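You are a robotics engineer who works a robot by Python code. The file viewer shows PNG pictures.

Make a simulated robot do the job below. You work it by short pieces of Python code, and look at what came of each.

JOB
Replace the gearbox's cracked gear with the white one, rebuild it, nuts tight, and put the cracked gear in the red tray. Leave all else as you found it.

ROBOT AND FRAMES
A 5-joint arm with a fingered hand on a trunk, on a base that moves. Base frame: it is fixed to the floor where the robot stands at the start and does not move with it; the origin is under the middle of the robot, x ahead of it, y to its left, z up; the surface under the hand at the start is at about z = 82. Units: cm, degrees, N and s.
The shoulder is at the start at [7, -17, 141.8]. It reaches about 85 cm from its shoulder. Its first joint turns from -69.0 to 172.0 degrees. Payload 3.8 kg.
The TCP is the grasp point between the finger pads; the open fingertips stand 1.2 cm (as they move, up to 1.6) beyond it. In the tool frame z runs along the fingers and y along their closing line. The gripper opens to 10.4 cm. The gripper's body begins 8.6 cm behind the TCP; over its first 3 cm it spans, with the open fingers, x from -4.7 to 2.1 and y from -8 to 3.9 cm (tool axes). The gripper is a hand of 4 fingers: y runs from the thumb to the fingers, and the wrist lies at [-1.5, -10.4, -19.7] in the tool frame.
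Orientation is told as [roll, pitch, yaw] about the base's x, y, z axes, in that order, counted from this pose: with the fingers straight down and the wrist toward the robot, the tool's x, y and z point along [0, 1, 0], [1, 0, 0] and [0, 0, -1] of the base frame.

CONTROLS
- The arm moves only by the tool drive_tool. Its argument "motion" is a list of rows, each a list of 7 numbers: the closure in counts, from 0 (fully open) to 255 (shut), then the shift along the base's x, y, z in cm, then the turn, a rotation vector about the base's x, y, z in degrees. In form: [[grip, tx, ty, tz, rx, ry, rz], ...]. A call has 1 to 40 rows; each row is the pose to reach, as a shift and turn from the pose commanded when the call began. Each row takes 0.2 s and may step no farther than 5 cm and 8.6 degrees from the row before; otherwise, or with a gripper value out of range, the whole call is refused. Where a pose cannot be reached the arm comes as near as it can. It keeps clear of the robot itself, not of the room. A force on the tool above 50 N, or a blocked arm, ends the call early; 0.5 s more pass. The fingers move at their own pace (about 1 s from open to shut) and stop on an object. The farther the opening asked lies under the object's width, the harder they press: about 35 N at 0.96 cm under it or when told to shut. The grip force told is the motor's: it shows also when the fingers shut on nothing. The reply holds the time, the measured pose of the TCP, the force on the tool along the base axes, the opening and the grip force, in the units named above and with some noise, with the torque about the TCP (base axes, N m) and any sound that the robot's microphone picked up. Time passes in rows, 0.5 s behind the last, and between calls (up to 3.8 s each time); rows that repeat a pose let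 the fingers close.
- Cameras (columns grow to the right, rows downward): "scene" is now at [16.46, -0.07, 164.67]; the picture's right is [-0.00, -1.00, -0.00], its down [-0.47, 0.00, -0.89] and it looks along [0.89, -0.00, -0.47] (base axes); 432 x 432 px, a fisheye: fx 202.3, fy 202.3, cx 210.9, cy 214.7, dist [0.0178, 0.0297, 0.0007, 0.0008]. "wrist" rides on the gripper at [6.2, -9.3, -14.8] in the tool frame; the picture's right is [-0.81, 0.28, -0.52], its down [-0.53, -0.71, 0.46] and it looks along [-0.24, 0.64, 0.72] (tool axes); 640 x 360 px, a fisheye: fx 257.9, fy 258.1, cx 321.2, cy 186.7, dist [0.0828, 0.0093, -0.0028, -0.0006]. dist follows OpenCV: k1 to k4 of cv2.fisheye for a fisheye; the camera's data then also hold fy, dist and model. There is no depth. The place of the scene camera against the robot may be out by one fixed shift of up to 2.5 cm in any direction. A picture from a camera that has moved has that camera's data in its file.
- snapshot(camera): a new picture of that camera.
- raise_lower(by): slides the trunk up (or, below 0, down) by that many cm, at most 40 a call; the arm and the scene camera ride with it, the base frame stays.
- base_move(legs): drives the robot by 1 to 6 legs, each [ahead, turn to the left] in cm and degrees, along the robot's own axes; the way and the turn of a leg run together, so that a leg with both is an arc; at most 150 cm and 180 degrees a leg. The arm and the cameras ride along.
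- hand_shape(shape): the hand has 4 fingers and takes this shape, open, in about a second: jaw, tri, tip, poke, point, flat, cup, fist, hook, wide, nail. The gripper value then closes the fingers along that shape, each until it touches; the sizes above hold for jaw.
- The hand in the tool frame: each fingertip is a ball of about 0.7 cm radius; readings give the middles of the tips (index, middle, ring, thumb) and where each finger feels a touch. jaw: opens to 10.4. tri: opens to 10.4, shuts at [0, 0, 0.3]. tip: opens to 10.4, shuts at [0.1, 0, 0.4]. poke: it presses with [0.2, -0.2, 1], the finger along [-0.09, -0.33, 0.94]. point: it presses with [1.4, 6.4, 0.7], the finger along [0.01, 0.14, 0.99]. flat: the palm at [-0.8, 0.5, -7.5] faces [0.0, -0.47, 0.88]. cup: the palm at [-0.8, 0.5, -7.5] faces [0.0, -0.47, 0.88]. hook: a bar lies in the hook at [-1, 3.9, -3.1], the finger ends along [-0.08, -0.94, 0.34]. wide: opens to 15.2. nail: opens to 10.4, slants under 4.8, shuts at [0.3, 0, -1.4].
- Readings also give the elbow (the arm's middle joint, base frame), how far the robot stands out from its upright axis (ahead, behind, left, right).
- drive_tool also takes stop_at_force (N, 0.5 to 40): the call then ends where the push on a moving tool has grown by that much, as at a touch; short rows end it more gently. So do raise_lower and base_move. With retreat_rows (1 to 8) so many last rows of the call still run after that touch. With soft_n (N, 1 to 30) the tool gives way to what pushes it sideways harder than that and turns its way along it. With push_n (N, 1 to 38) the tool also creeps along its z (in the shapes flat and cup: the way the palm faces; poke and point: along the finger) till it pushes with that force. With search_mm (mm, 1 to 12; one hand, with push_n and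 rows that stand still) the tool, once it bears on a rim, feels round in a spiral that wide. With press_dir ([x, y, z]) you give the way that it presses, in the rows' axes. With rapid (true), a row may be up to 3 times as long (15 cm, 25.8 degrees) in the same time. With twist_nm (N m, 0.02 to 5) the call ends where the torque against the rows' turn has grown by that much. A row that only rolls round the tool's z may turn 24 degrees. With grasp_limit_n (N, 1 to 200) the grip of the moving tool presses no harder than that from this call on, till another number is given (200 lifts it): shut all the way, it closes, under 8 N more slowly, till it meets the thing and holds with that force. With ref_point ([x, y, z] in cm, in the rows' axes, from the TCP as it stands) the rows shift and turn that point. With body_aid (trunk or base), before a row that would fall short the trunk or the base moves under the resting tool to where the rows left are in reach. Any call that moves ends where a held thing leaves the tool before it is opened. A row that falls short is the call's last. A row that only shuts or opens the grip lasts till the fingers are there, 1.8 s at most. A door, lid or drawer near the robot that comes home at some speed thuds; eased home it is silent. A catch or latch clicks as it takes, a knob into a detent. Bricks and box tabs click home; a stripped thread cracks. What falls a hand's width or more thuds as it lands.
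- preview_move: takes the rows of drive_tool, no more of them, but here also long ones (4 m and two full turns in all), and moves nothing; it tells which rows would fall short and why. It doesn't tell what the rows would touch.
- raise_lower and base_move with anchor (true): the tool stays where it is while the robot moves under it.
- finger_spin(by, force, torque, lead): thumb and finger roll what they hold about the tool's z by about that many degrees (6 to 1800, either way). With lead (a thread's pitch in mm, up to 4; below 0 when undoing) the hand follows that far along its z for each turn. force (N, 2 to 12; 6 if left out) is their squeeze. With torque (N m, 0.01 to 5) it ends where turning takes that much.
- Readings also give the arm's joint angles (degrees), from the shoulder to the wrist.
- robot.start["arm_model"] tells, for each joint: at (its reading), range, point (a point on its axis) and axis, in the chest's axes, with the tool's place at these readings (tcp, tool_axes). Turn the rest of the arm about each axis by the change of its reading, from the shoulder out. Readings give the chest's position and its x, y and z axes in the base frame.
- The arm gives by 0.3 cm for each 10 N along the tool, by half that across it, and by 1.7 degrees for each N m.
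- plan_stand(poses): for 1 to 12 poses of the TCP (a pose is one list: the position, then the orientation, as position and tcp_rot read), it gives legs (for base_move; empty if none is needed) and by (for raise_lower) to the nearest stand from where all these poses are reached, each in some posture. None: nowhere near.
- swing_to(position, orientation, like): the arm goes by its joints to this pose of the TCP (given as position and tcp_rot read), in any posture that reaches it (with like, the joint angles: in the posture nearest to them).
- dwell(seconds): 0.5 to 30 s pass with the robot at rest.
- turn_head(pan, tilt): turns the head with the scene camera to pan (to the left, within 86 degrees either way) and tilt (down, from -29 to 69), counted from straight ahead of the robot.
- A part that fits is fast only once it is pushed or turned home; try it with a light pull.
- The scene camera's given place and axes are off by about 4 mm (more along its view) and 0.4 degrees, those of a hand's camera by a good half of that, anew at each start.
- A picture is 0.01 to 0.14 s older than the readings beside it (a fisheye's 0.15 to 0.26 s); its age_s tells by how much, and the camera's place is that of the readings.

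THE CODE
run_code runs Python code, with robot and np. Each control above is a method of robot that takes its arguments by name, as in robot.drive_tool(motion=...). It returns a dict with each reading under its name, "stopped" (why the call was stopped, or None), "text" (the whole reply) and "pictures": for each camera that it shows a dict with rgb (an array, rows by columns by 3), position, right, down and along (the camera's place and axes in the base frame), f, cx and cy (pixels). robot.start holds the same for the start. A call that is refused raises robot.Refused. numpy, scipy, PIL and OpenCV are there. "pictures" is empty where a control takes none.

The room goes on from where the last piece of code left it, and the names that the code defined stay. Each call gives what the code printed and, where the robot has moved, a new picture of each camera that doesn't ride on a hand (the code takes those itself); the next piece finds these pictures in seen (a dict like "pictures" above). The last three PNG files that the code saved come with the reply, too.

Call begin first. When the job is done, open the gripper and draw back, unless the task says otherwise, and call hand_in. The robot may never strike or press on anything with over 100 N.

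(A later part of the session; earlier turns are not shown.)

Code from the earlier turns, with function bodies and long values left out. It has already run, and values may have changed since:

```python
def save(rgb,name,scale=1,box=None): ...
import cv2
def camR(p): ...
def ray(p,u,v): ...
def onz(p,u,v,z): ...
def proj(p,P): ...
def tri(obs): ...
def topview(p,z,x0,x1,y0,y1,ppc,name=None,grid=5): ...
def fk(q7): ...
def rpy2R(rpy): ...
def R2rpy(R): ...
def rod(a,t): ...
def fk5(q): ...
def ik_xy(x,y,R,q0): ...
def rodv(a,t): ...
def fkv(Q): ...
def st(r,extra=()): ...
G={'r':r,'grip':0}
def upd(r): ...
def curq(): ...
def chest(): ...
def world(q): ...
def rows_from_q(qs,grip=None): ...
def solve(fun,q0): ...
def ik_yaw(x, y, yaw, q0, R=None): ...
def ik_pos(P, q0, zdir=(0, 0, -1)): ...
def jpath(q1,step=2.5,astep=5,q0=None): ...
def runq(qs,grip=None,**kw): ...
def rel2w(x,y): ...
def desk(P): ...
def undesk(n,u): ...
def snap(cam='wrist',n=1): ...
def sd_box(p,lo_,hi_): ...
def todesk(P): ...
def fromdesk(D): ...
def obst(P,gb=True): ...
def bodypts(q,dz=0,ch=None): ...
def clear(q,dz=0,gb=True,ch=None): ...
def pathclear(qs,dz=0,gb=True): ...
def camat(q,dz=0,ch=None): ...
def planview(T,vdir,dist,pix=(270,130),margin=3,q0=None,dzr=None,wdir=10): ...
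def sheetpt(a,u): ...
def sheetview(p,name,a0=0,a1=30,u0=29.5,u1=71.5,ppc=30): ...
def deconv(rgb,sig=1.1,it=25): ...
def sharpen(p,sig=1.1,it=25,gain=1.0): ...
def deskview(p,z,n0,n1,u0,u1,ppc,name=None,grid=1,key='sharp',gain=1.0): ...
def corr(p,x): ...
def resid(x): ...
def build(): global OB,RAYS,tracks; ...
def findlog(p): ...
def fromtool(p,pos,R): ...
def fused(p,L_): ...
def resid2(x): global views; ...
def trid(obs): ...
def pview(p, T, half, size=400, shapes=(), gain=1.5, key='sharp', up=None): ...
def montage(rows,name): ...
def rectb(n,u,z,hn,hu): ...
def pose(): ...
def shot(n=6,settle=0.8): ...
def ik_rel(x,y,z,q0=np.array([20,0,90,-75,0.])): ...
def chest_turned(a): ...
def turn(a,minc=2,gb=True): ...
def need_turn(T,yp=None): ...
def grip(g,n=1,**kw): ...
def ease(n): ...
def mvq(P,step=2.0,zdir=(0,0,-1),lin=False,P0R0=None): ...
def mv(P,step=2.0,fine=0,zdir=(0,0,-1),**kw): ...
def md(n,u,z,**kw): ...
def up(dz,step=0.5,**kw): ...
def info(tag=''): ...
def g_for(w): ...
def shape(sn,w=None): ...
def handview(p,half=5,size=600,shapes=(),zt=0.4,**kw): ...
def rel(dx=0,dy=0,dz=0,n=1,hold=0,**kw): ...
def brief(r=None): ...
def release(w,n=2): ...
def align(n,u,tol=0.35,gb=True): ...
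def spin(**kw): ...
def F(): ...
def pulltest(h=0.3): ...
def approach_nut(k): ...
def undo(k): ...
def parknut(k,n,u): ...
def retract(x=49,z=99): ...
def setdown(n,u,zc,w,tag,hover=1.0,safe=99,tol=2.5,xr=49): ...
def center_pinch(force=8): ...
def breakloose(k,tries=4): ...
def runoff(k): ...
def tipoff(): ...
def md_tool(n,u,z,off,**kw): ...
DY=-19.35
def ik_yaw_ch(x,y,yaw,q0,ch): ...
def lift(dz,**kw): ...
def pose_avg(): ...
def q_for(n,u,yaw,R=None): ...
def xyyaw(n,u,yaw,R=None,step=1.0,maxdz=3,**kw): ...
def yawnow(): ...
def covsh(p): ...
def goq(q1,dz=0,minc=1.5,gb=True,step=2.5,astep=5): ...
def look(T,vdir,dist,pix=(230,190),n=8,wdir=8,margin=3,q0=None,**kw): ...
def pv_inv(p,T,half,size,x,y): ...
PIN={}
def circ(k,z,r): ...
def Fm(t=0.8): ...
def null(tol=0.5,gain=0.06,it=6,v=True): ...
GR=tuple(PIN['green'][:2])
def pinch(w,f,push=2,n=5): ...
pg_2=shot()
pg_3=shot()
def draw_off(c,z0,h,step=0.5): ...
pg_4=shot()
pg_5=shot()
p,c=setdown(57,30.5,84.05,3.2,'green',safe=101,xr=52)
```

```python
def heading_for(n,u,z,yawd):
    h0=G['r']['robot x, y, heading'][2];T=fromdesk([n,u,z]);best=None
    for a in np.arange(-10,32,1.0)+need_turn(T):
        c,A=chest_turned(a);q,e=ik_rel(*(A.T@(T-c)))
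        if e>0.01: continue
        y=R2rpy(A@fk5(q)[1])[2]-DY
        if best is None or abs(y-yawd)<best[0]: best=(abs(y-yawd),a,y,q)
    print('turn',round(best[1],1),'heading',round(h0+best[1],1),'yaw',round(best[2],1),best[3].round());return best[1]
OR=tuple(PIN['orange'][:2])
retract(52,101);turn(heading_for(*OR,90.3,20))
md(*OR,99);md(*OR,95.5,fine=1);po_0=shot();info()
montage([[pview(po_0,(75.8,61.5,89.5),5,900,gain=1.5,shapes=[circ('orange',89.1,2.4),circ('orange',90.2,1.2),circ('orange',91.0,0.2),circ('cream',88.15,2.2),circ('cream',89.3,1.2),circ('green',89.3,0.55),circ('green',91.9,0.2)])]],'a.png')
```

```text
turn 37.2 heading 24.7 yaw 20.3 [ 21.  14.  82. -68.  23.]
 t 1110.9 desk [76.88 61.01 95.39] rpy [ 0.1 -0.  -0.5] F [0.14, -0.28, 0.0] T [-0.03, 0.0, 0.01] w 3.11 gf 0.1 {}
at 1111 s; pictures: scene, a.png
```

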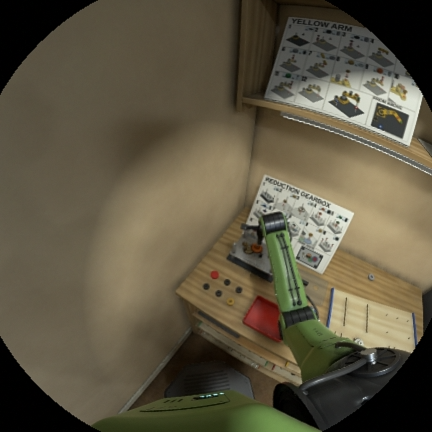

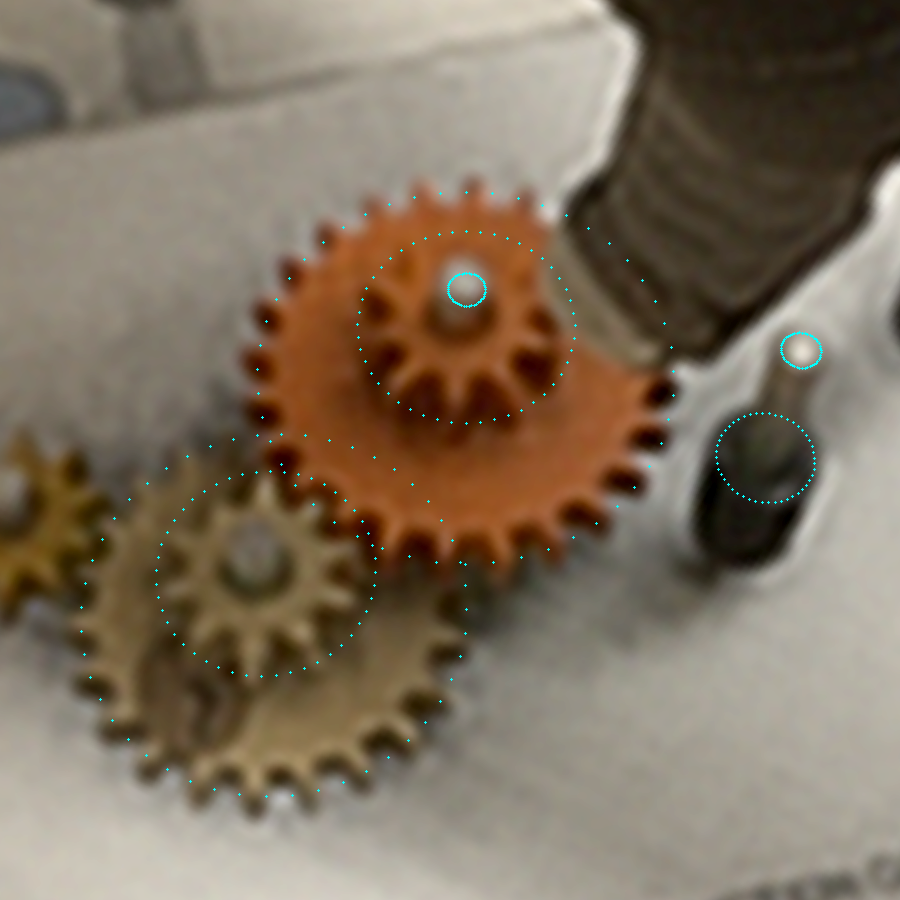

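```python
def grab_gear(c,ztcp,f=7):
    md(*c,ztcp+0.9,step=0.6,fine=1,stop_at_force=3)
    if G['r']['stopped']: brief();return False
    r=md(*c,ztcp+0.1,step=0.2,fine=1,stop_at_force=1.8);brief()
    r=upd(robot.drive_tool(motion=[[G['grip'],0,0,0,0,0,0]]*4,push_n=1.5));brief()
    pinch(1.0,f,1.5)
    t=G['r'].get('touch');return bool(t and t[0] and t[3] and t[0][2]<0.8)
OR=(76.95,61.06);PIN['orange'][:2]=OR
ok=grab_gear(OR,90.32);print(ok)
po_1=shot()
if ok:
    rel(dz=0.15,hold=1);null(tol=0.7,it=3);P=todesk(pose()[0]);ok=draw_off(P[:2],P[2],3.3)
po_2=shot()
montage([[pview(q_,(*OR,90.5),4,700,gain=1.8) for q_ in (po_1,po_2)]],'a.png')
```

```text
[76.92 61.03 90.47] F [-0.1, 0.1, -0.3] T [-0.04, 0.03, -0.01] w 3.11 gf 0.1 None {}
[76.97 61.06 90.32] F [-0.22, 0.13, 0.25] T [0.01, 0.0, 0.0] w 3.12 gf 0.1 [[0.19, 2.52, 1.17], None, None, [-0.12, -2.38, 1.1]] {}
[77.03 61.05 90.4 ] F [0.44, 0.17, 0.89] T [-0.02, -0.04, 0.01] w 1.86 gf 6.9 [[-0.16, 1.25, 0.47], None, None, [0.25, -1.19, 0.25]] {}
[[-0.01, 1.42, 0.46], [-0.82, -0.33, -5.79], [-2.48, -0.52, -6.55], [-0.01, -1.69, 0.32]]
True
  null [77.05 60.97 90.41] [ 0.38 -0.15 -0.48]
[76.98 60.96 93.93] F [0.2, 0.3, 0.5] T [0.01, 0.0, -0.01] w 1.89 gf 3.0 [[-0.07, 1.03, 0.44], None, None, [0.0, -1.16, 0.5]] {}
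at 1132 s; pictures: scene, a.png
```

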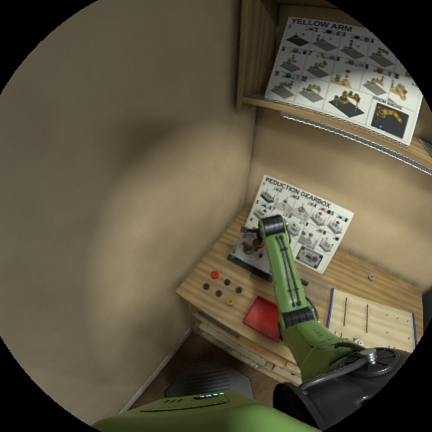

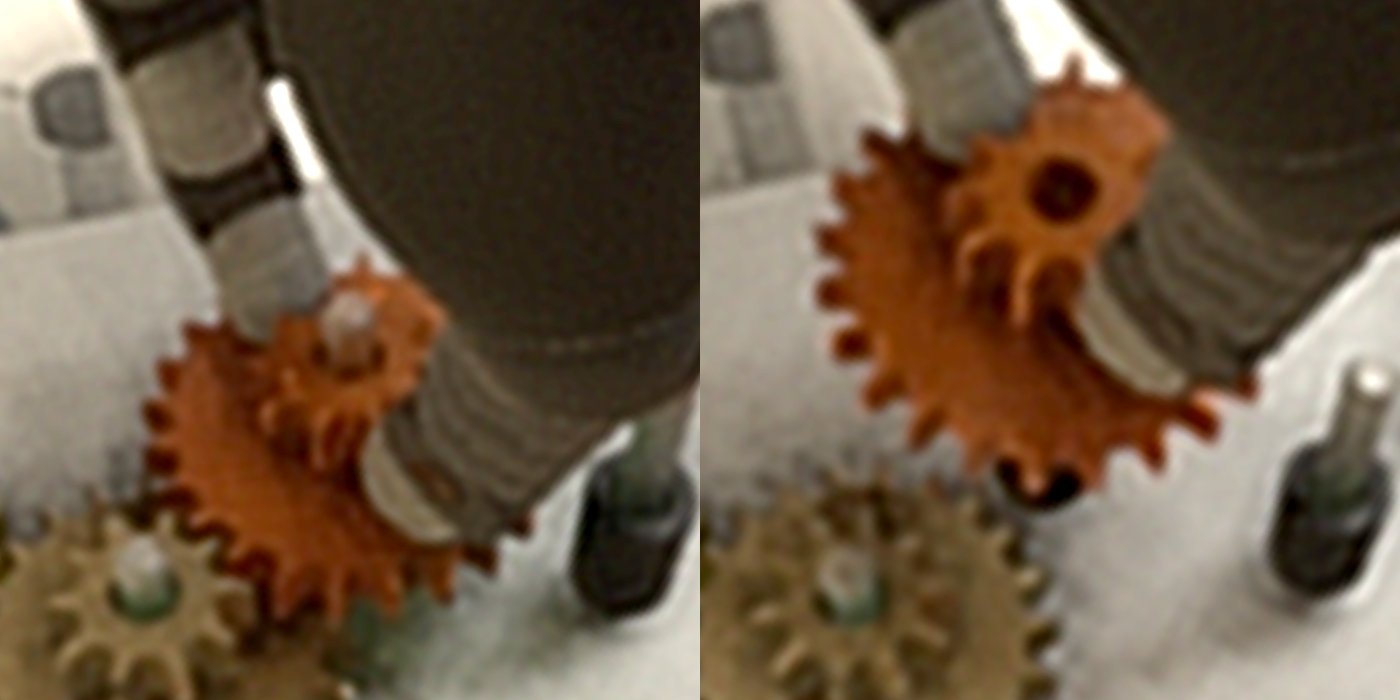

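```python
md(*OR,100.5,step=1.0);po_3=shot();brief()
p,c=setdown(57.5,24.2,84.1,3.2,'orange',safe=101,xr=52)
montage([[pview(po_3,(76,62,89),5,700,gain=1.6),pview(p,(c[0],c[1],83.5),5,700,gain=2,shapes=[(c[0],c[1],82.85,2.4),(c[0],c[1],83.9,1.2)])]],'a.png')
```

```text
[ 76.81  61.01 100.45] F [-0.3, 0.32, -0.01] T [0.0, 0.02, -0.01] w 1.72 gf 2.9 [[-0.01, 1.15, 0.45], None, None, [-0.05, -1.14, 0.38]] {}
heading [26.05, 34.16, -20.9] left -0.09
STOPPED: stopped in row 11: the force on the tool changed by as much as was asked; the commanded pose now lies on the row's line, as far along as the tool got
[57.45 24.18 84.16] F [0.9, 0.2, 1.5] T [0.01, 0.01, 0.0] w 1.72 gf 4.9 [[0.01, 1.12, 0.4], None, None, [0.01, -1.14, 0.39]] {'stopped in row 11': "the force on the tool changed by as much as was asked; the commanded pose now lies on the row's line, as far along as the tool got"}
[57.47 24.23 84.15] F [0.14, -0.15, -0.02] T [-0.01, 0.02, -0.03] w 3.34 gf 0.0 None {}
at 1160 s; pictures: scene, a.png
```

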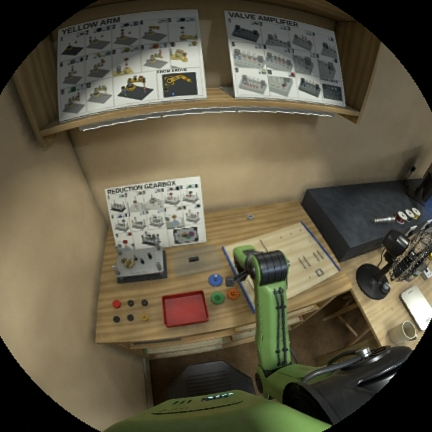

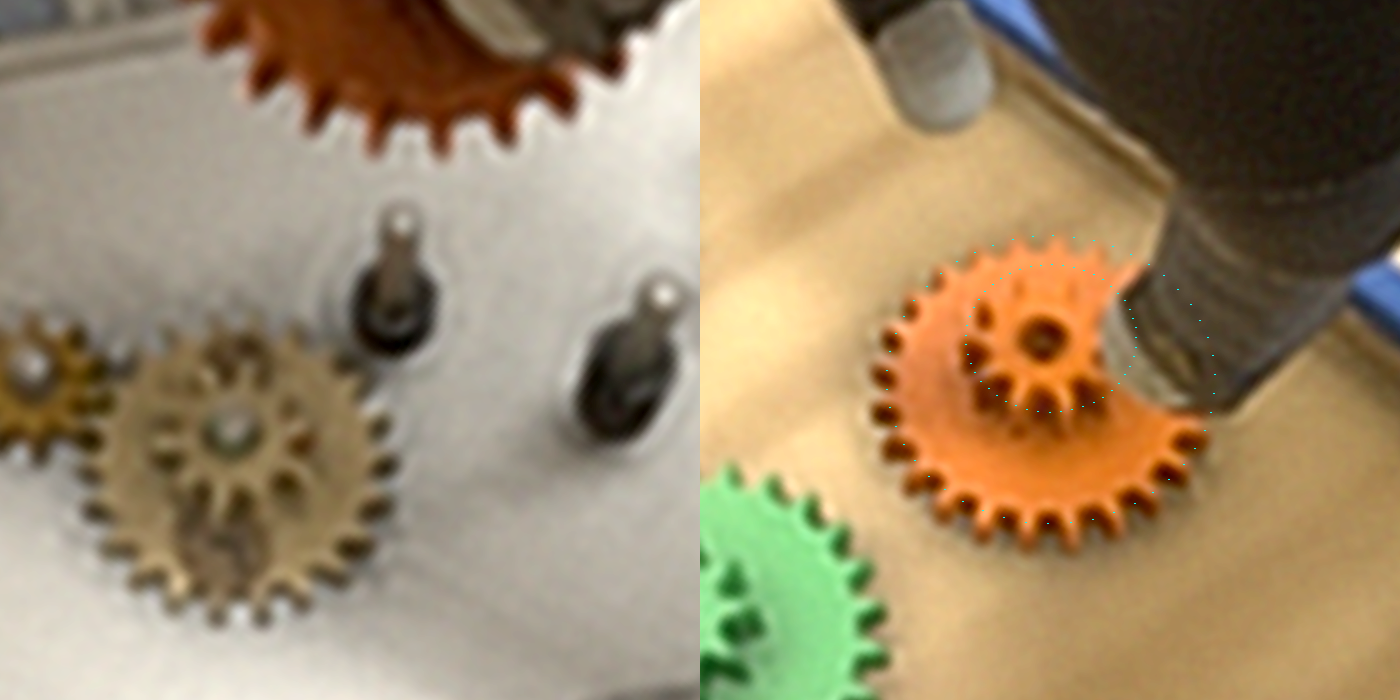

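```python
CR=(75.0,63.85);PIN['cream'][:2]=CR
retract(52,101);turn(heading_for(*CR,89.4,21))
md(*CR,99);md(*CR,95,fine=1);pk_0=shot();info()
ok=grab_gear(CR,89.37);print(ok)
pk_1=shot()
if ok:
    rel(dz=0.15,hold=1);null(tol=0.7,it=3);P=todesk(pose()[0]);ok=draw_off(P[:2],P[2],3.3)
pk_2=shot()
montage([[pview(pk_0,(*CR,89),4,460,gain=1.6,shapes=[circ('cream',88.15,2.2),circ('cream',89.3,1.2)])]+[pview(q_,(*CR,89.5),4,460,gain=1.8) for q_ in (pk_1,pk_2)]],'a.png')
```

```text
turn 51.5 heading 30.6 yaw 21.0 [ 16.  18.  85. -69.  29.]
 t 1171.4 desk [75.   63.97 94.97] rpy [-0.  0. -1.] F [0.11, 0.07, -0.12] T [0.01, 0.0, 0.0] w 3.34 gf 0.1 {}
[74.95 63.82 89.5 ] F [0.0, 0.2, 0.1] T [0.03, 0.01, 0.0] w 3.34 gf 0.0 None {}
[75.01 63.77 89.25] F [-0.19, -0.2, -0.18] T [-0.02, 0.03, 0.05] w 3.34 gf 0.0 None {}
[75.08 63.83 89.25] F [0.4, -0.16, 2.95] T [-0.01, 0.0, 0.03] w 2.19 gf 7.0 [[0.12, 1.37, 0.64], None, None, [0.2, -1.23, 0.41]] {}
[[0.08, 1.54, 0.42], [-0.87, -0.16, -5.77], [-2.62, -0.37, -6.57], [0.02, -1.55, 0.27]]
True
  null [74.98 63.88 89.35] [ 0.11 -1.07 -0.12]
  null [75.03 63.84 89.36] [ 0.05 -0.11 -0.43]
[75.11 63.88 92.84] F [-0.3, 0.1, 0.2] T [-0.02, -0.01, -0.04] w 1.91 gf 6.9 [[0.05, 1.25, 0.45], None, None, [0.04, -1.04, 0.29]] {}
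at 1195 s; pictures: scene, a.png
```

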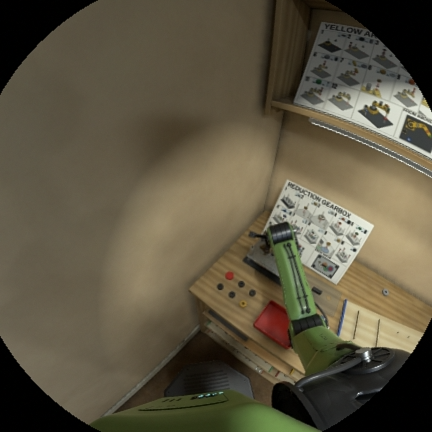

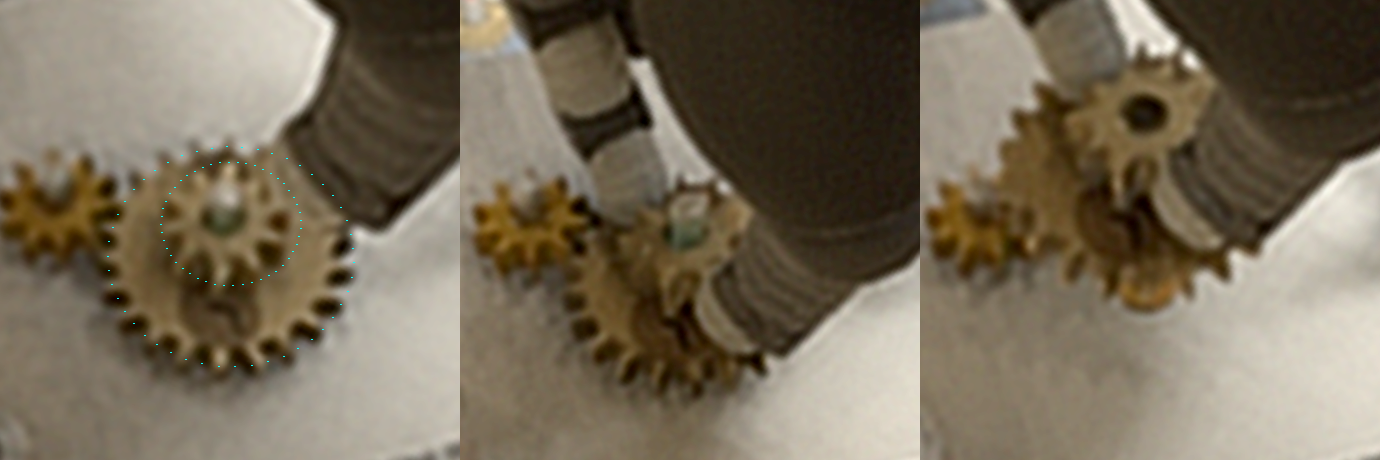

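```python
md(*CR,100.5,step=1.0);pk_3=shot();brief()
p,c=setdown(55.3,43.8,84.4,3.2,'cracked',safe=101,xr=49)
montage([[pview(pk_3,(76,63,88.5),5,700,gain=1.6),pview(p,(c[0],c[1],83.5),8,700,gain=2)]],'a.png')
```

```text
[ 74.97  63.73 100.5 ] F [-0.11, 0.21, 0.03] T [0.0, 0.0, 0.0] w 1.89 gf 6.8 [[-0.03, 1.26, 0.39], None, None, [-0.01, -1.06, 0.24]] {}
heading [25.81, 34.28, 6.5] left -0.18
STOPPED: stopped in row 11: the force on the tool changed by as much as was asked; the commanded pose now lies on the row's line, as far along as the tool got
[55.39 43.8  84.43] F [-0.4, -0.1, 1.4] T [0.02, 0.0, 0.0] w 1.72 gf 6.8 [[-0.04, 1.11, 0.4], None, None, [0.06, -1.01, 0.2]] {'stopped in row 11': "the force on the tool changed by as much as was asked; the commanded pose now lies on the row's line, as far along as the tool got"}
[55.42 43.86 84.31] F [-0.46, 0.01, 0.31] T [0.0, 0.03, 0.04] w 3.35 gf 0.0 None {}
at 1222 s; pictures: scene, a.png
```

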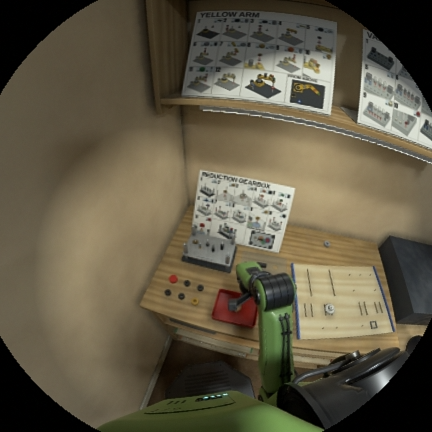

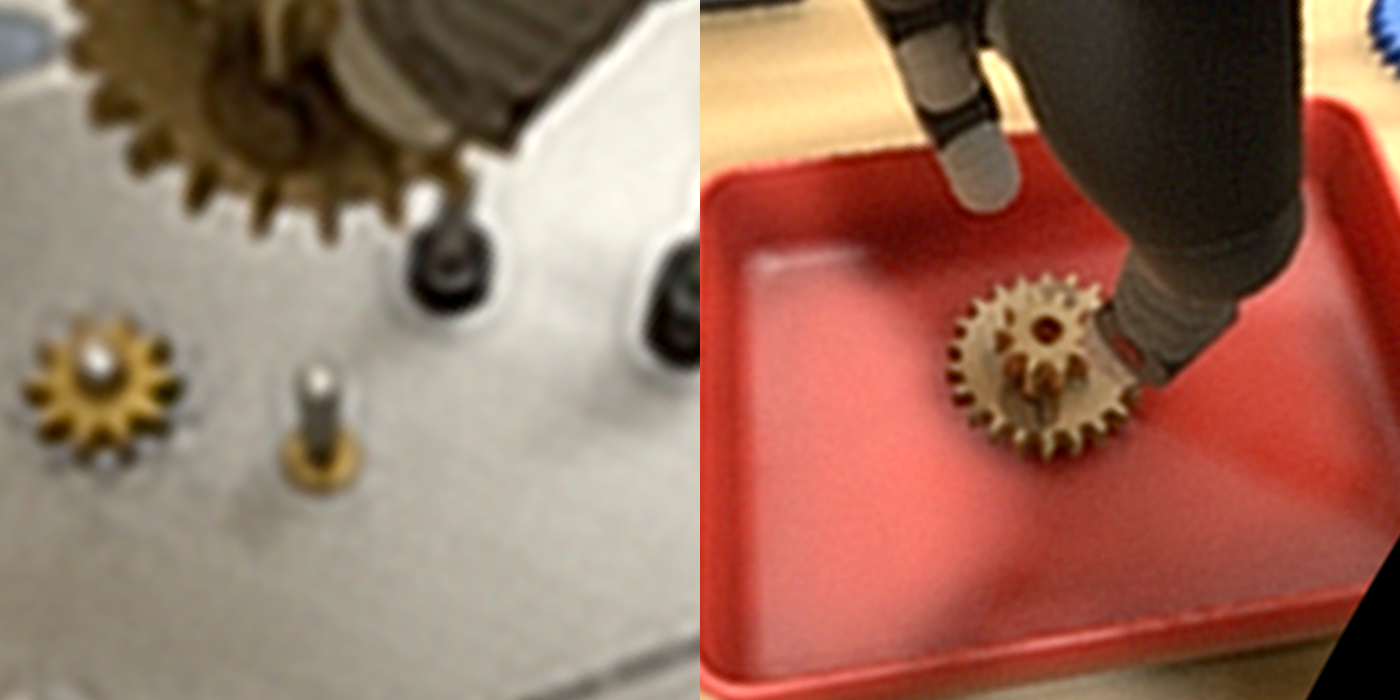

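```python
md(66,49,100);md(82,55,97.5);b1=shot(8)
md(72,50,96.5);b2=shot(8)
md(72,50,100);retract(52,101);turn(24);md(80,63,100);md(80,63,97);b3=shot(8)
md(76,62,100);retract(52,101)
PTOP=dict(brass=89.2,cream=90.1,orange=91.05,green=91.95,blue=91.7)
SPT=dict(brass=88.2,cream=87.3,orange=88.3,green=89.3,blue=90.3)
def pinsh(k): return [circ(k,PTOP[k],0.15),circ(k,SPT[k],0.28),circ(k,SPT[k],0.58)]
montage([[pview(b,(*PIN[k][:2],(PTOP[k]+SPT[k])/2),2.2,340,gain=1.6,shapes=pinsh(k)) for k in ('cream','orange','green','blue')] for b in (b1,b2,b3)],'a.png')
```

```text
at 1246 s; pictures: scene, a.png
```

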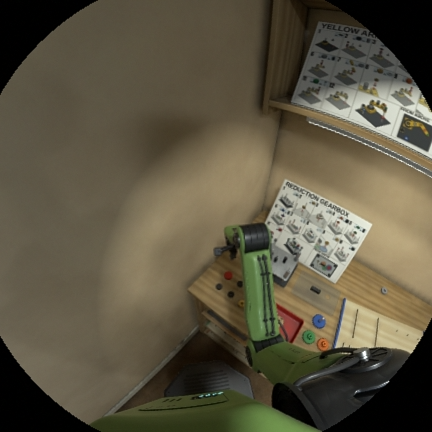

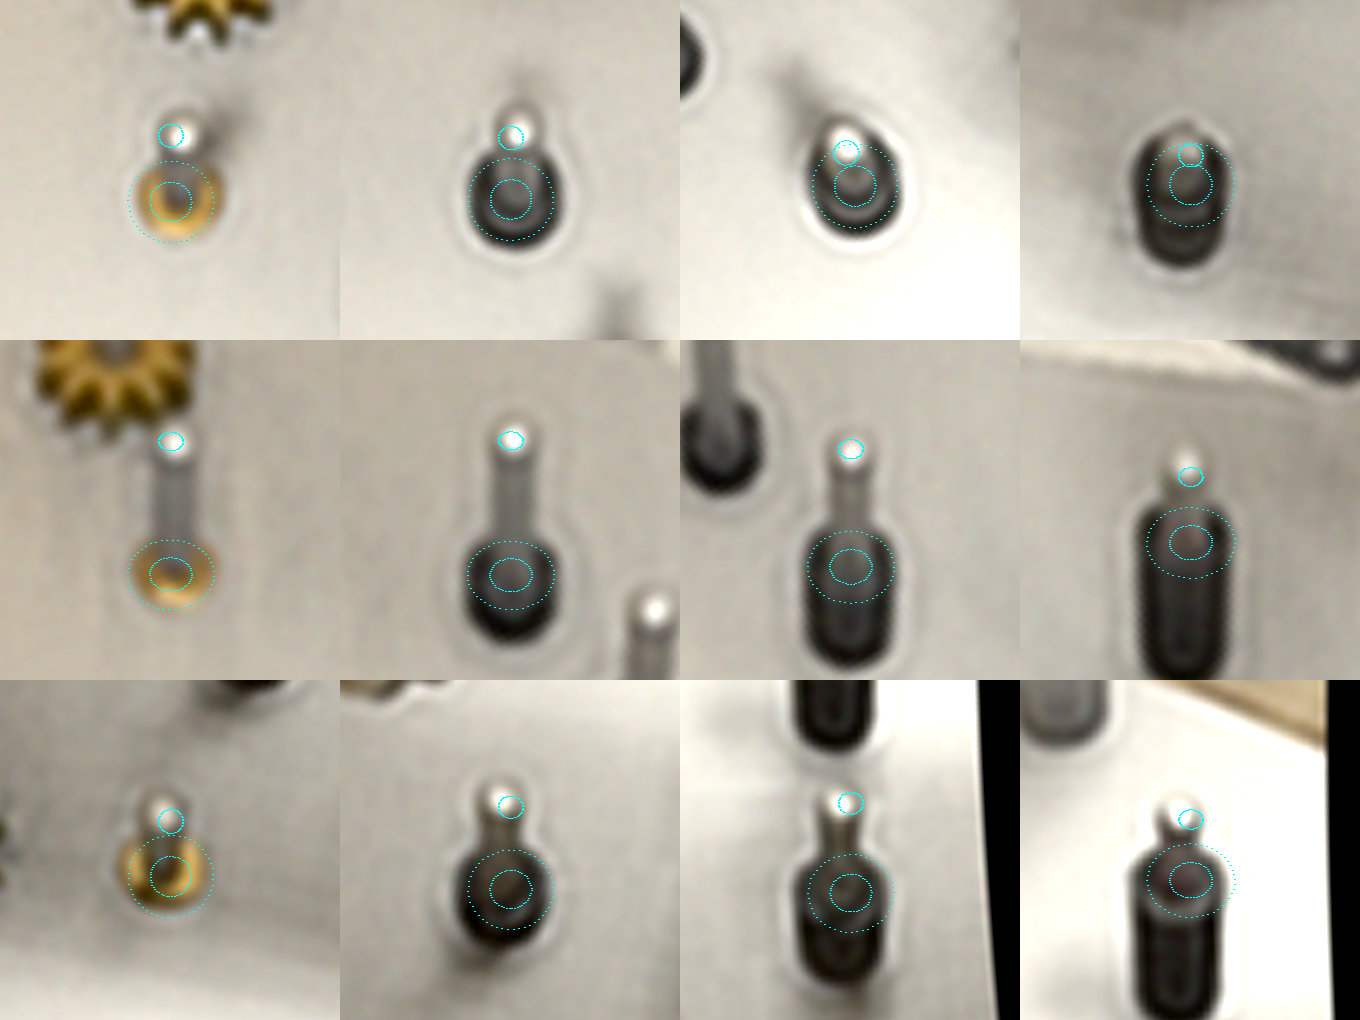

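```python
obsd=dict(cream=[(182,131),(175,101),(163,131)],orange=[(177,128),(173,97),(158,118)],green=[(164,138),(170,108),(160,120)],blue=[(163,140),(166,122),(160,132)])
obsb=dict(cream=[(179,198),(174,235),(162,190)],orange=[(175,192),(172,231),(160,202)],green=[(175,178),(169,222),(160,208)],blue=[(162,175),(164,196),(158,197)])
NEW={}
for k in obsd:
    T=(*PIN[k][:2],(PTOP[k]+SPT[k])/2);out=[]
    for ob in (obsd,obsb):
        X,e=tri([(b,*pv_inv(b,T,2.2,340,*xy)) for b,xy in zip((b1,b2,b3),ob[k])]);out.append(todesk(X));print(k,todesk(X).round(2),e)
    NEW[k]=np.r_[(out[0][:2]+out[1][:2])/2,out[0][2]]
PIN.update(NEW);print(PIN)
WH=tuple(desk([59.54,-13.54]));print(WH)
retract(50,101);align(*WH,tol=1.0)
md(WH[0]+3,WH[1]-3,96);w_a=shot(8)
md(*WH,91);w_b=shot(8)
montage([[pview(q_,(*WH,83.8),4.5,700,gain=1.3) for q_ in (w_a,w_b)]],'a.png')
```

```text
cream [75.16 63.85 89.97] [array([-0.1,  0.1]), array([ 0.4, -0.1]), array([-0.4,  0. ])]
cream [75.15 63.88 87.1 ] [array([-0.,  0.]), array([ 0.2, -0. ]), array([-0.2,  0. ])]
orange [77.13 61.08 90.95] [array([ 0. , -0.1]), array([ 0.4, -0. ]), array([-0.4,  0.2])]
orange [77.1  61.08 88.21] [array([ 0.1, -0.2]), array([0.3, 0. ]), array([-0.3,  0.3])]
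green [75.06 58.1  91.84] [array([-0.5,  0.5]), array([ 0.6, -0.1]), array([-0.4, -0.2])]
green [75.02 58.09 89.28] [array([-0.1, -0.3]), array([0.5, 0.1]), array([-0.4,  0.3])]
blue [76.98 54.78 91.83] [array([-0.6,  0. ]), array([0.3, 0.1]), array([ 0.1, -0.2])]
blue [76.98 54.8  90.29] [array([-0.3,  0. ]), array([ 0.5, -0. ]), array([-0.3,  0.1])]
{'brass': array([76.76472966, 66.40437637, 89.14574009]), 'cream': array([75.15500501, 63.86712128, 89.97321889]), 'orange': array([77.11550853, 61.08150078, 90.94687188]), 'green': array([75.03752414, 58.09577605, 91.83798244]), 'blue': array([76.97807834, 54.79073772, 91.82513509])}
(np.float64(60.661792), np.float64(6.950612))
heading [25.68, 34.11, -39.9] left 0.42
at 1257 s; pictures: scene, a.png
```

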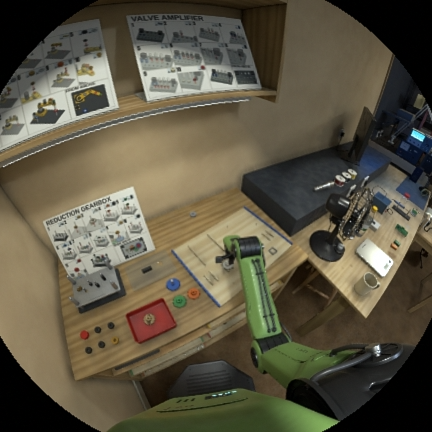

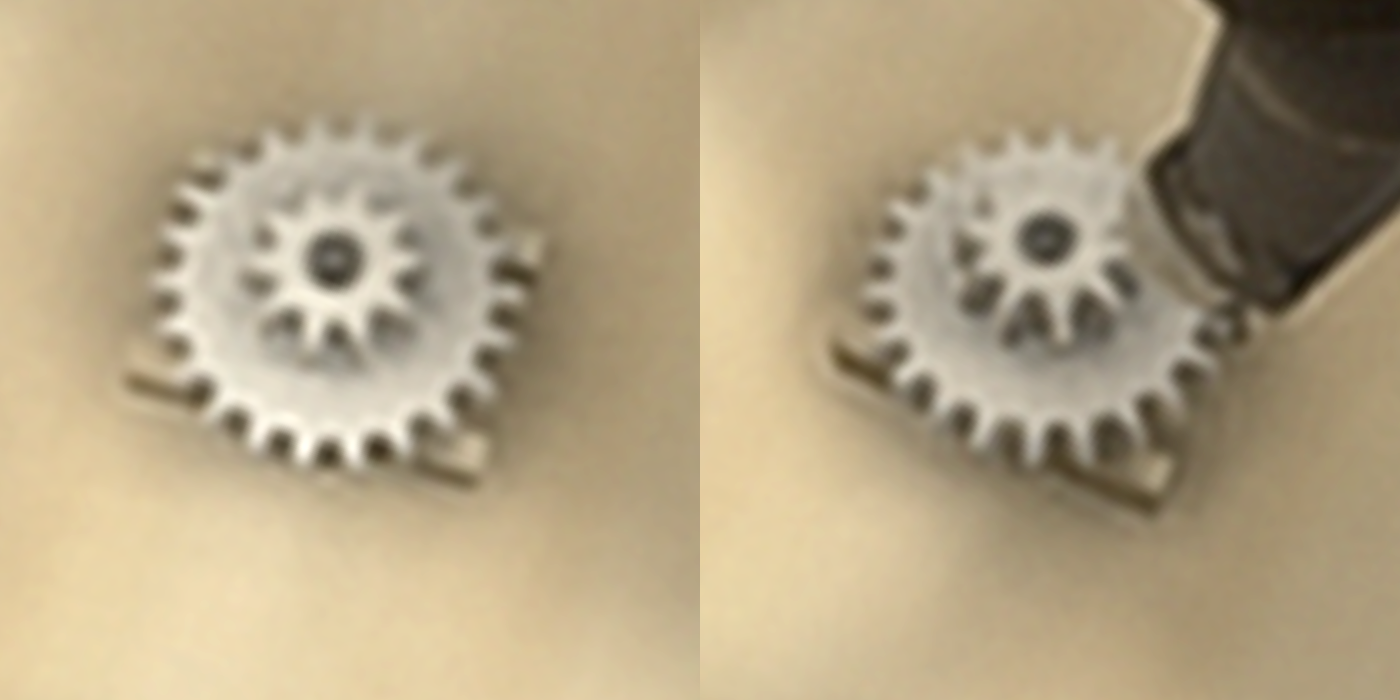

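```python
T=(*WH,83.8)
X,e=tri([(w_a,*pv_inv(w_a,T,4.5,700,335,260)),(w_b,*pv_inv(w_b,T,4.5,700,347,239))]);WB=todesk(X);print(WB,e)
md(WH[0]-3,WH[1]-5,92);w_c=shot(8)
def gsh(c,ztop,R): return [(c[0],c[1],ztop,0.35),(c[0],c[1],ztop,1.2),(c[0],c[1],ztop-1.05,R),(c[0],c[1],ztop-1.85,R)]
montage([[pview(q_,(*WB[:2],84.3),3.2,460,gain=1.3,shapes=gsh(WB,WB[2],2.2)) for q_ in (w_a,w_b,w_c)]],'a.png')
```

```text
[61.13982375  6.34801344 85.34268603] [array([0., 0.]), array([-0., -0.])]
at 1259 s; pictures: scene, a.png
```

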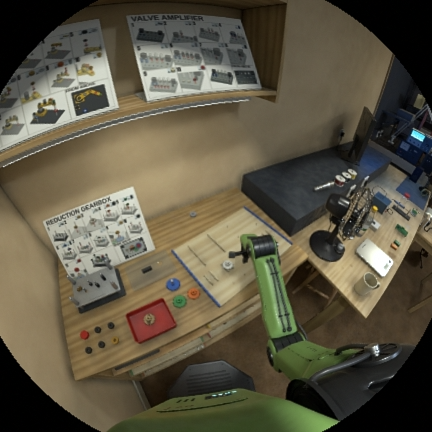

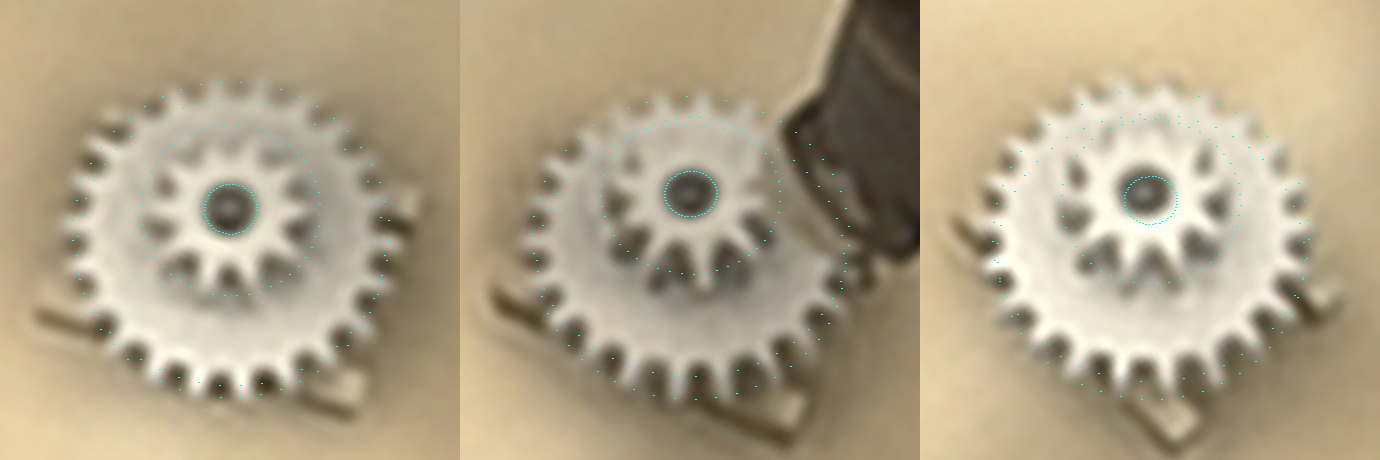

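```python
WH=(61.12,6.37)
md(*WH,90,fine=1)
ok=grab_gear(WH,85.5);print(ok)
w_d=shot()
if ok:
    P=todesk(pose()[0]);ok=draw_off(P[:2],P[2],1.5)
w_e=shot()
montage([[handview(q_,3.5,700,gain=1.5,zt=1.0) for q_ in (w_d,w_e)]],'a.png')
```

```text
STOPPED: stopped in row 6: the force on the tool changed by as much as was asked; the commanded pose now lies on the row's line, as far along as the tool got
[61.07  6.39 85.67] F [0.0, -0.2, 1.9] T [-0.04, -0.01, 0.0] w 3.32 gf 0.1 [[-0.11, 2.34, 0.99], None, None, None] {'stopped in row 6': "the force on the tool changed by as much as was asked; the commanded pose now lies on the row's line, as far along as the tool got"}
[61.06  6.38 85.63] F [-0.06, 0.15, 1.59] T [0.0, -0.02, 0.03] w 3.41 gf 0.0 [[-0.14, 2.28, 0.98], None, None, None] {}
[61.07  6.45 85.9 ] F [0.27, 0.18, 2.54] T [-0.02, -0.02, -0.03] w 2.45 gf 5.4 [[0.41, 1.97, 1.07], None, None, [0.1, -1.28, 0.46]] {}
[[0.02, 1.9, 0.48], [-0.75, -0.38, -5.5], [-2.55, -0.56, -6.21], [-0.04, -1.7, 0.27]]
False
at 1272 s; pictures: scene, a.png
```

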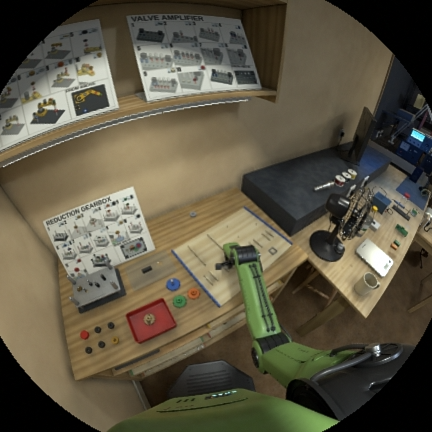

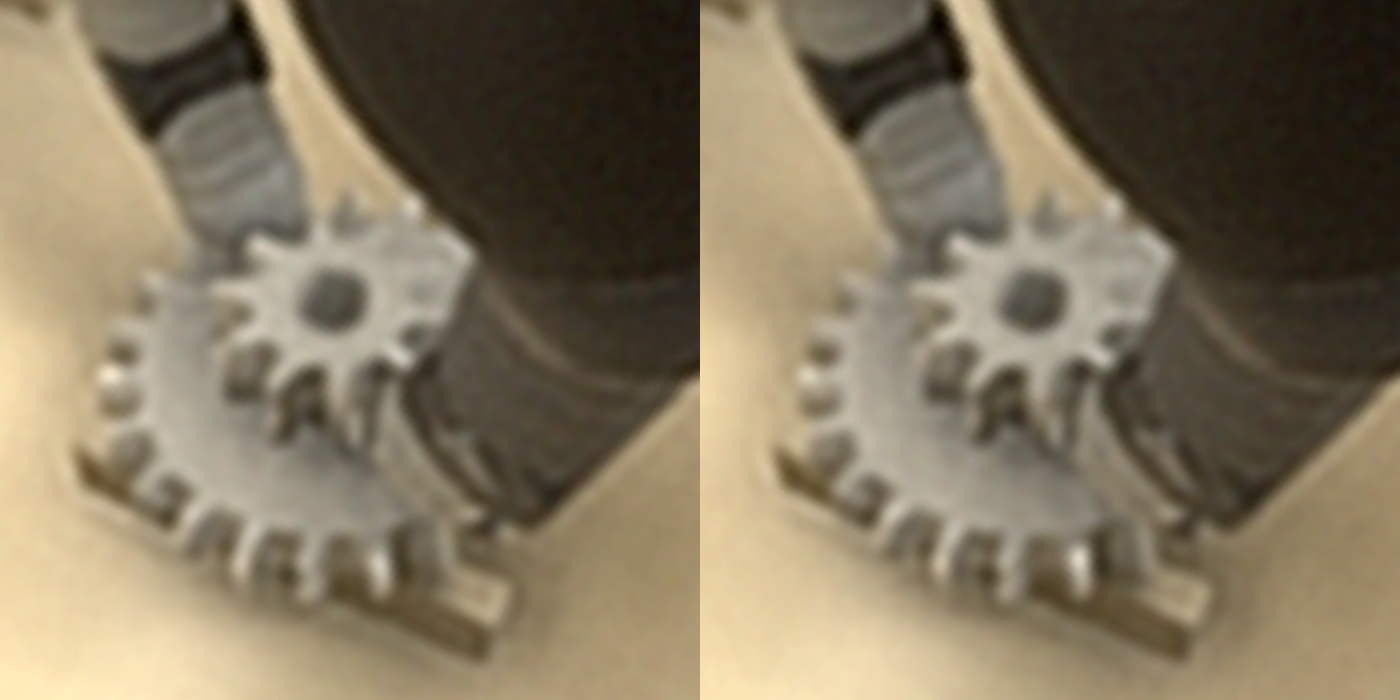

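```python
rel(dz=0.15,hold=1);release(3.2);brief();up(4,0.6)
w_b=shot(8);md(WH[0]+3,WH[1]-3,94);w_a=shot(8);md(WH[0]-3,WH[1]-5,91);w_c=shot(8)
montage([[pview(q_,(*WB[:2],84.3),3.2,460,gain=1.3,shapes=gsh(WB,WB[2],2.2)) for q_ in (w_a,w_b,w_c)]],'a.png')
```

```text
[61.1   6.32 85.95] F [-0.02, 0.29, 0.33] T [0.01, -0.03, -0.01] w 3.38 gf 0.0 None {}
at 1282 s; pictures: scene, a.png
```

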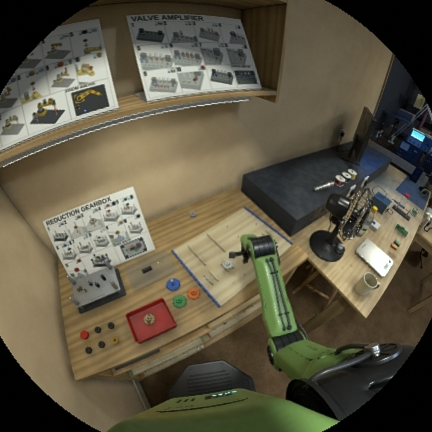

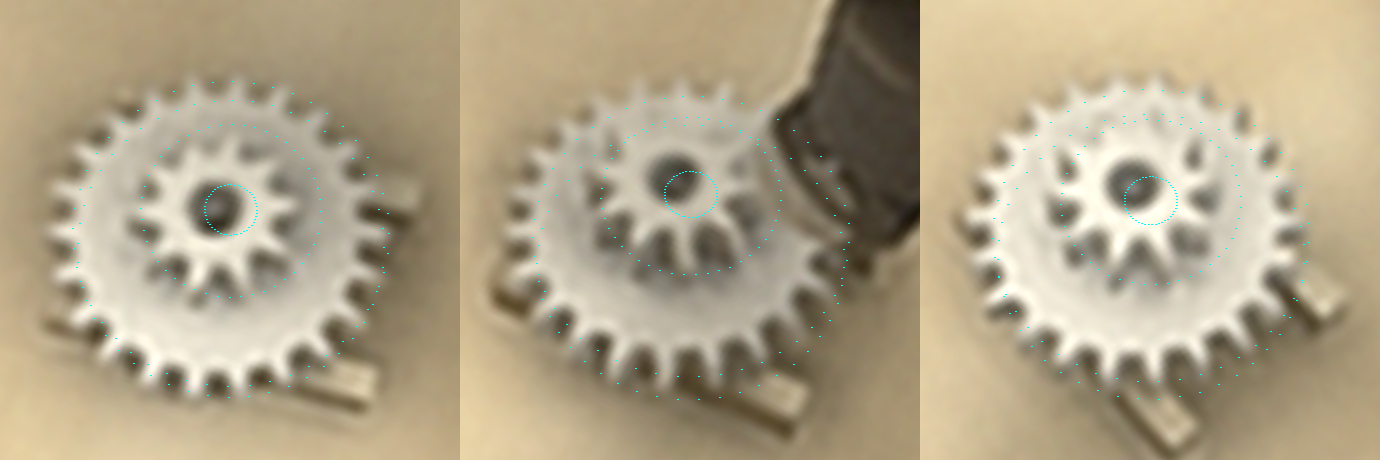

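```python
T=(*WB[:2],84.3)
X,e=tri([(q_,*pv_inv(q_,T,3.2,460,*xy)) for q_,xy in ((w_a,(215,208)),(w_b,(214,176)),(w_c,(212,183)))]);WB=todesk(X);print(WB,e)
WH=(WB[0]-0.05,WB[1])
md(*WH,90,fine=1);grip(g_for(2.0));grip(g_for(2.65));upd(robot.dwell(seconds=0.5));print(G['r']['fingertips'])
md(*WH,86.9,step=0.6,fine=2);brief()
r=up(-1.5,0.08,stop_at_force=1.5);brief();print(G['r']['fingertips'])
w_d=shot();brief();montage([[handview(w_d,3.5,700,gain=1.5,zt=1.0)]],'a.png')
```

```text
[61.23749466  6.57142392 86.01828223] [array([0.2, 0.1]), array([-0.2,  0.1]), array([-0. , -0.2])]
[[0.05, 2.04, 0.41], [-0.9, -0.34, -4.7], [-2.48, -0.73, -5.48], [-0.02, -2.07, 0.3]]
[61.17  6.57 86.94] F [-0.4, 0.5, -0.6] T [0.0, 0.02, 0.01] w 2.64 gf 0.0 None {}
STOPPED: stopped in row 16: the force on the tool changed by as much as was asked; the commanded pose now lies on the row's line, as far along as the tool got
[61.1   6.54 85.87] F [-0.5, 0.4, 0.3] T [0.0, -0.01, 0.01] w 2.76 gf 0.1 [[-0.12, 2.16, 1.23], None, None, None] {'stopped in row 16': "the force on the tool changed by as much as was asked; the commanded pose now lies on the row's line, as far along as the tool got"}
[[0.05, 2.04, 0.41], [-0.9, -0.34, -4.7], [-2.48, -0.73, -5.48], [-0.02, -2.07, 0.3]]
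[61.12  6.53 85.91] F [-0.08, 0.14, 1.31] T [0.02, 0.01, -0.03] w 2.45 gf 0.1 [[0.06, 2.06, 1.15], None, None, None] {}
at 1296 s; pictures: scene, a.png
```

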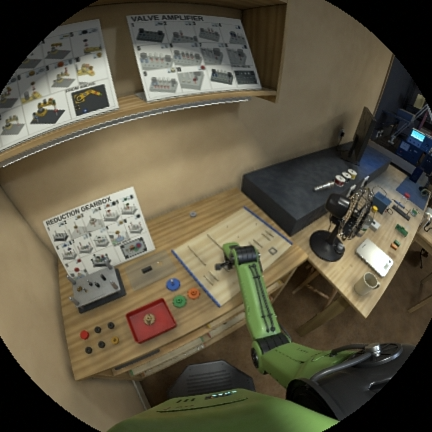

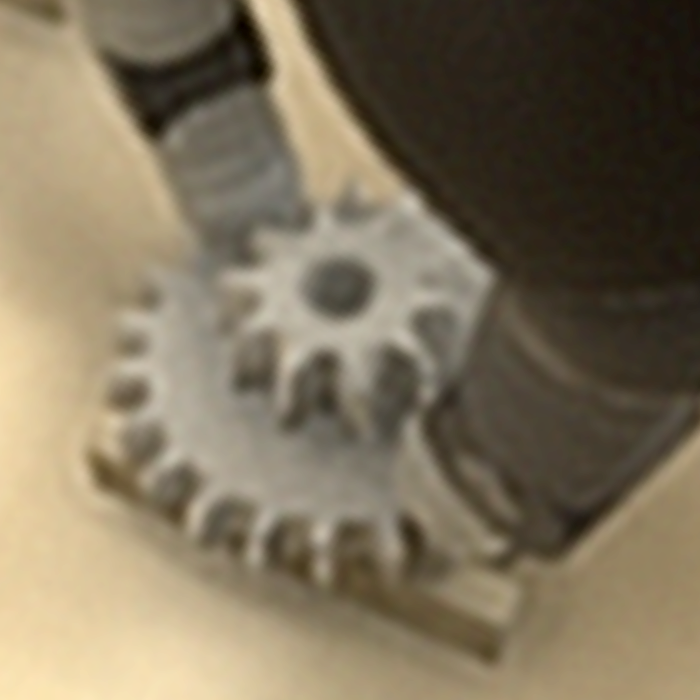

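```python
rel(dx=0.03,dz=0.1,hold=2)
grip(g_for(1.0),4,grasp_limit_n=7);upd(robot.dwell(seconds=0.6));brief();print(G['r']['fingertips'])
w_d=shot()
P=todesk(pose()[0]);ok=draw_off(P[:2],P[2],1.5)
w_e=shot();brief()
montage([[handview(q_,3.5,700,gain=1.5,zt=1.0) for q_ in (w_d,w_e)]],'a.png')
```

```text
[61.3   6.61 85.93] F [-0.02, 0.1, -0.17] T [-0.02, 0.0, 0.02] w 2.04 gf 3.4 [[0.16, 1.27, 0.44], None, None, [0.04, -0.99, 0.28]] {}
[[0.14, 1.68, 0.42], [-0.92, -0.39, -5.38], [-2.48, -0.59, -6.19], [-0.02, -1.55, 0.28]]
[61.27  6.6  87.34] F [-0.1, -0.3, 0.0] T [0.01, 0.01, 0.01] w 2.04 gf 2.8 [[0.15, 1.17, 0.42], None, None, [-0.04, -0.98, 0.28]] {}
[61.27  6.59 87.34] F [-0.02, -0.13, 0.15] T [0.02, -0.01, 0.0] w 2.04 gf 3.4 [[0.22, 1.14, 0.38], None, None, [-0.02, -1.03, 0.28]] {}
at 1304 s; pictures: scene, a.png
```

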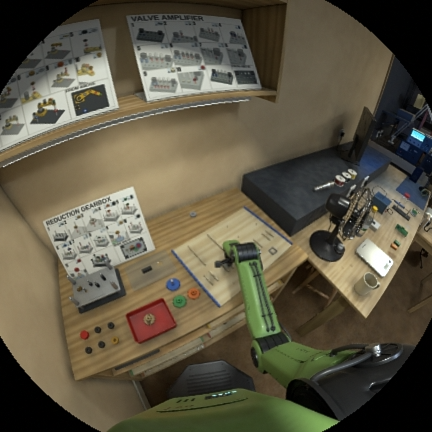

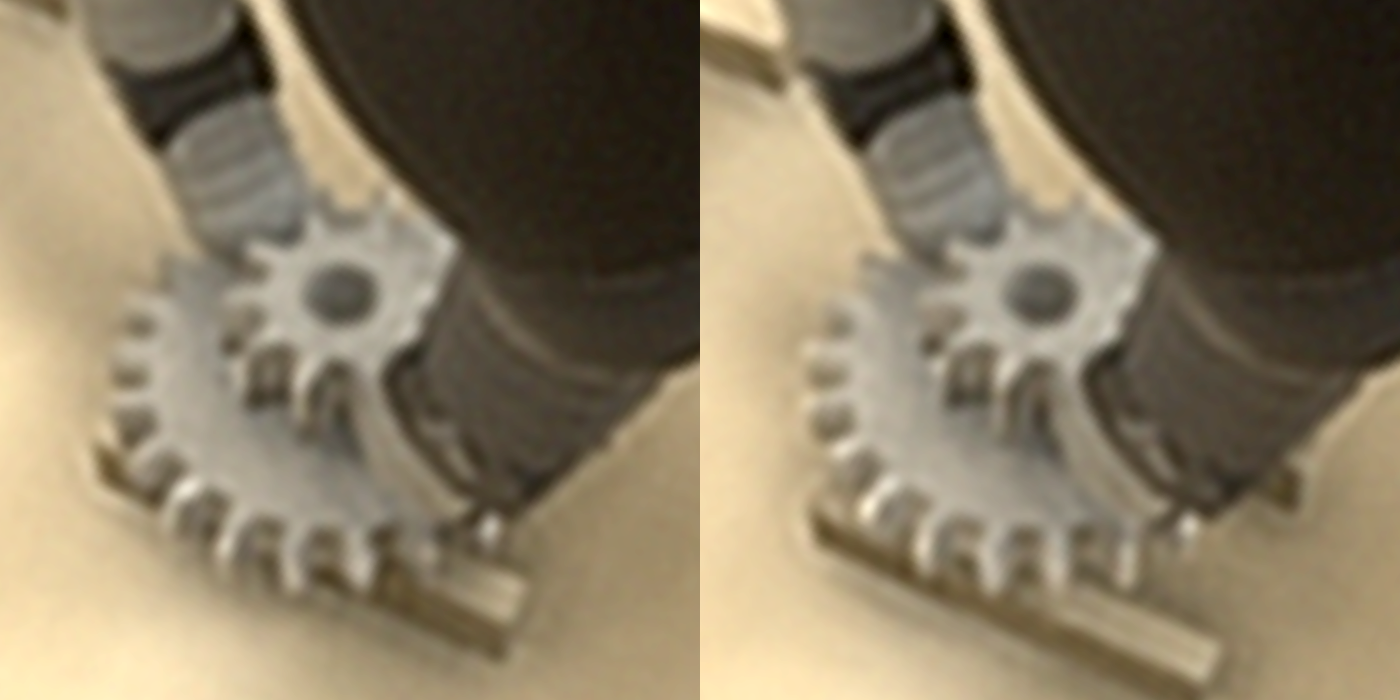

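```python
def toolview(p,zt,half=3,ppc=100,circles=(),gain=1.5):
    g=np.arange(half,-half,-1/ppc)
    Y,X=np.meshgrid(g,g,indexing='ij')   # up = +y (fingers), left = +x
    W=p['P']+np.stack([X,Y,np.full_like(X,zt)],-1)@p['R'].T
    uv=proj(p,W).astype(np.float32)
    im=cv2.remap(p['sharp'],uv[...,0],uv[...,1],cv2.INTER_CUBIC)
    im=np.ascontiguousarray((255*np.clip(im/255.*gain,0,1)**0.8).astype(np.uint8))
    for (x,y,r_) in circles:
        for t in np.linspace(0,2*np.pi,int(20+30*r_)):
            cv2.circle(im,(int(round((half-x-r_*np.cos(t))*ppc)),int(round((half-y-r_*np.sin(t))*ppc))),1,(0,255,255),-1)
    cv2.drawMarker(im,(int(half*ppc),int(half*ppc)),(255,0,255),cv2.MARKER_CROSS,12,1)
    return im
up(13,1.5);retract(52,101);turn(heading_for(*CR,89.4,21))
CR=(75.05,63.85)
md(*CR,99);md(*CR,93.2,step=1.0,fine=2);w_f=shot();info()
montage([[toolview(pk_2,-0.05,2.6,90,[(0,0,0.35),(0,0,1.2)]),toolview(pk_2,1.15,2.6,90,[(0,0,2.2)]),pview(pk_2,(*CR,90),3,468,shapes=pinsh('cream'))],[toolview(w_f,-0.05,2.6,90,[(0,0,0.35),(0,0,1.2)],1.2),toolview(w_f,1.15,2.6,90,[(0,0,2.2)],1.2),pview(w_f,(*CR,90),3,468,shapes=pinsh('cream'),gain=1.2)]],'a.png')
```

```text
turn 69.8 heading 29.8 yaw 21.2 [ 17.  17.  84. -68.  28.]
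 t 1320.1 desk [75.15 63.83 93.1 ] rpy [ 0.2 -0.2  0.7] F [0.13, 0.21, -0.26] T [0.01, -0.01, 0.0] w 2.01 gf 3.6 {'touch': [[0.12, 1.32, 0.37], None, None, [0.12, -1.04, 0.3]]}
at 1320 s; pictures: scene, a.png
```

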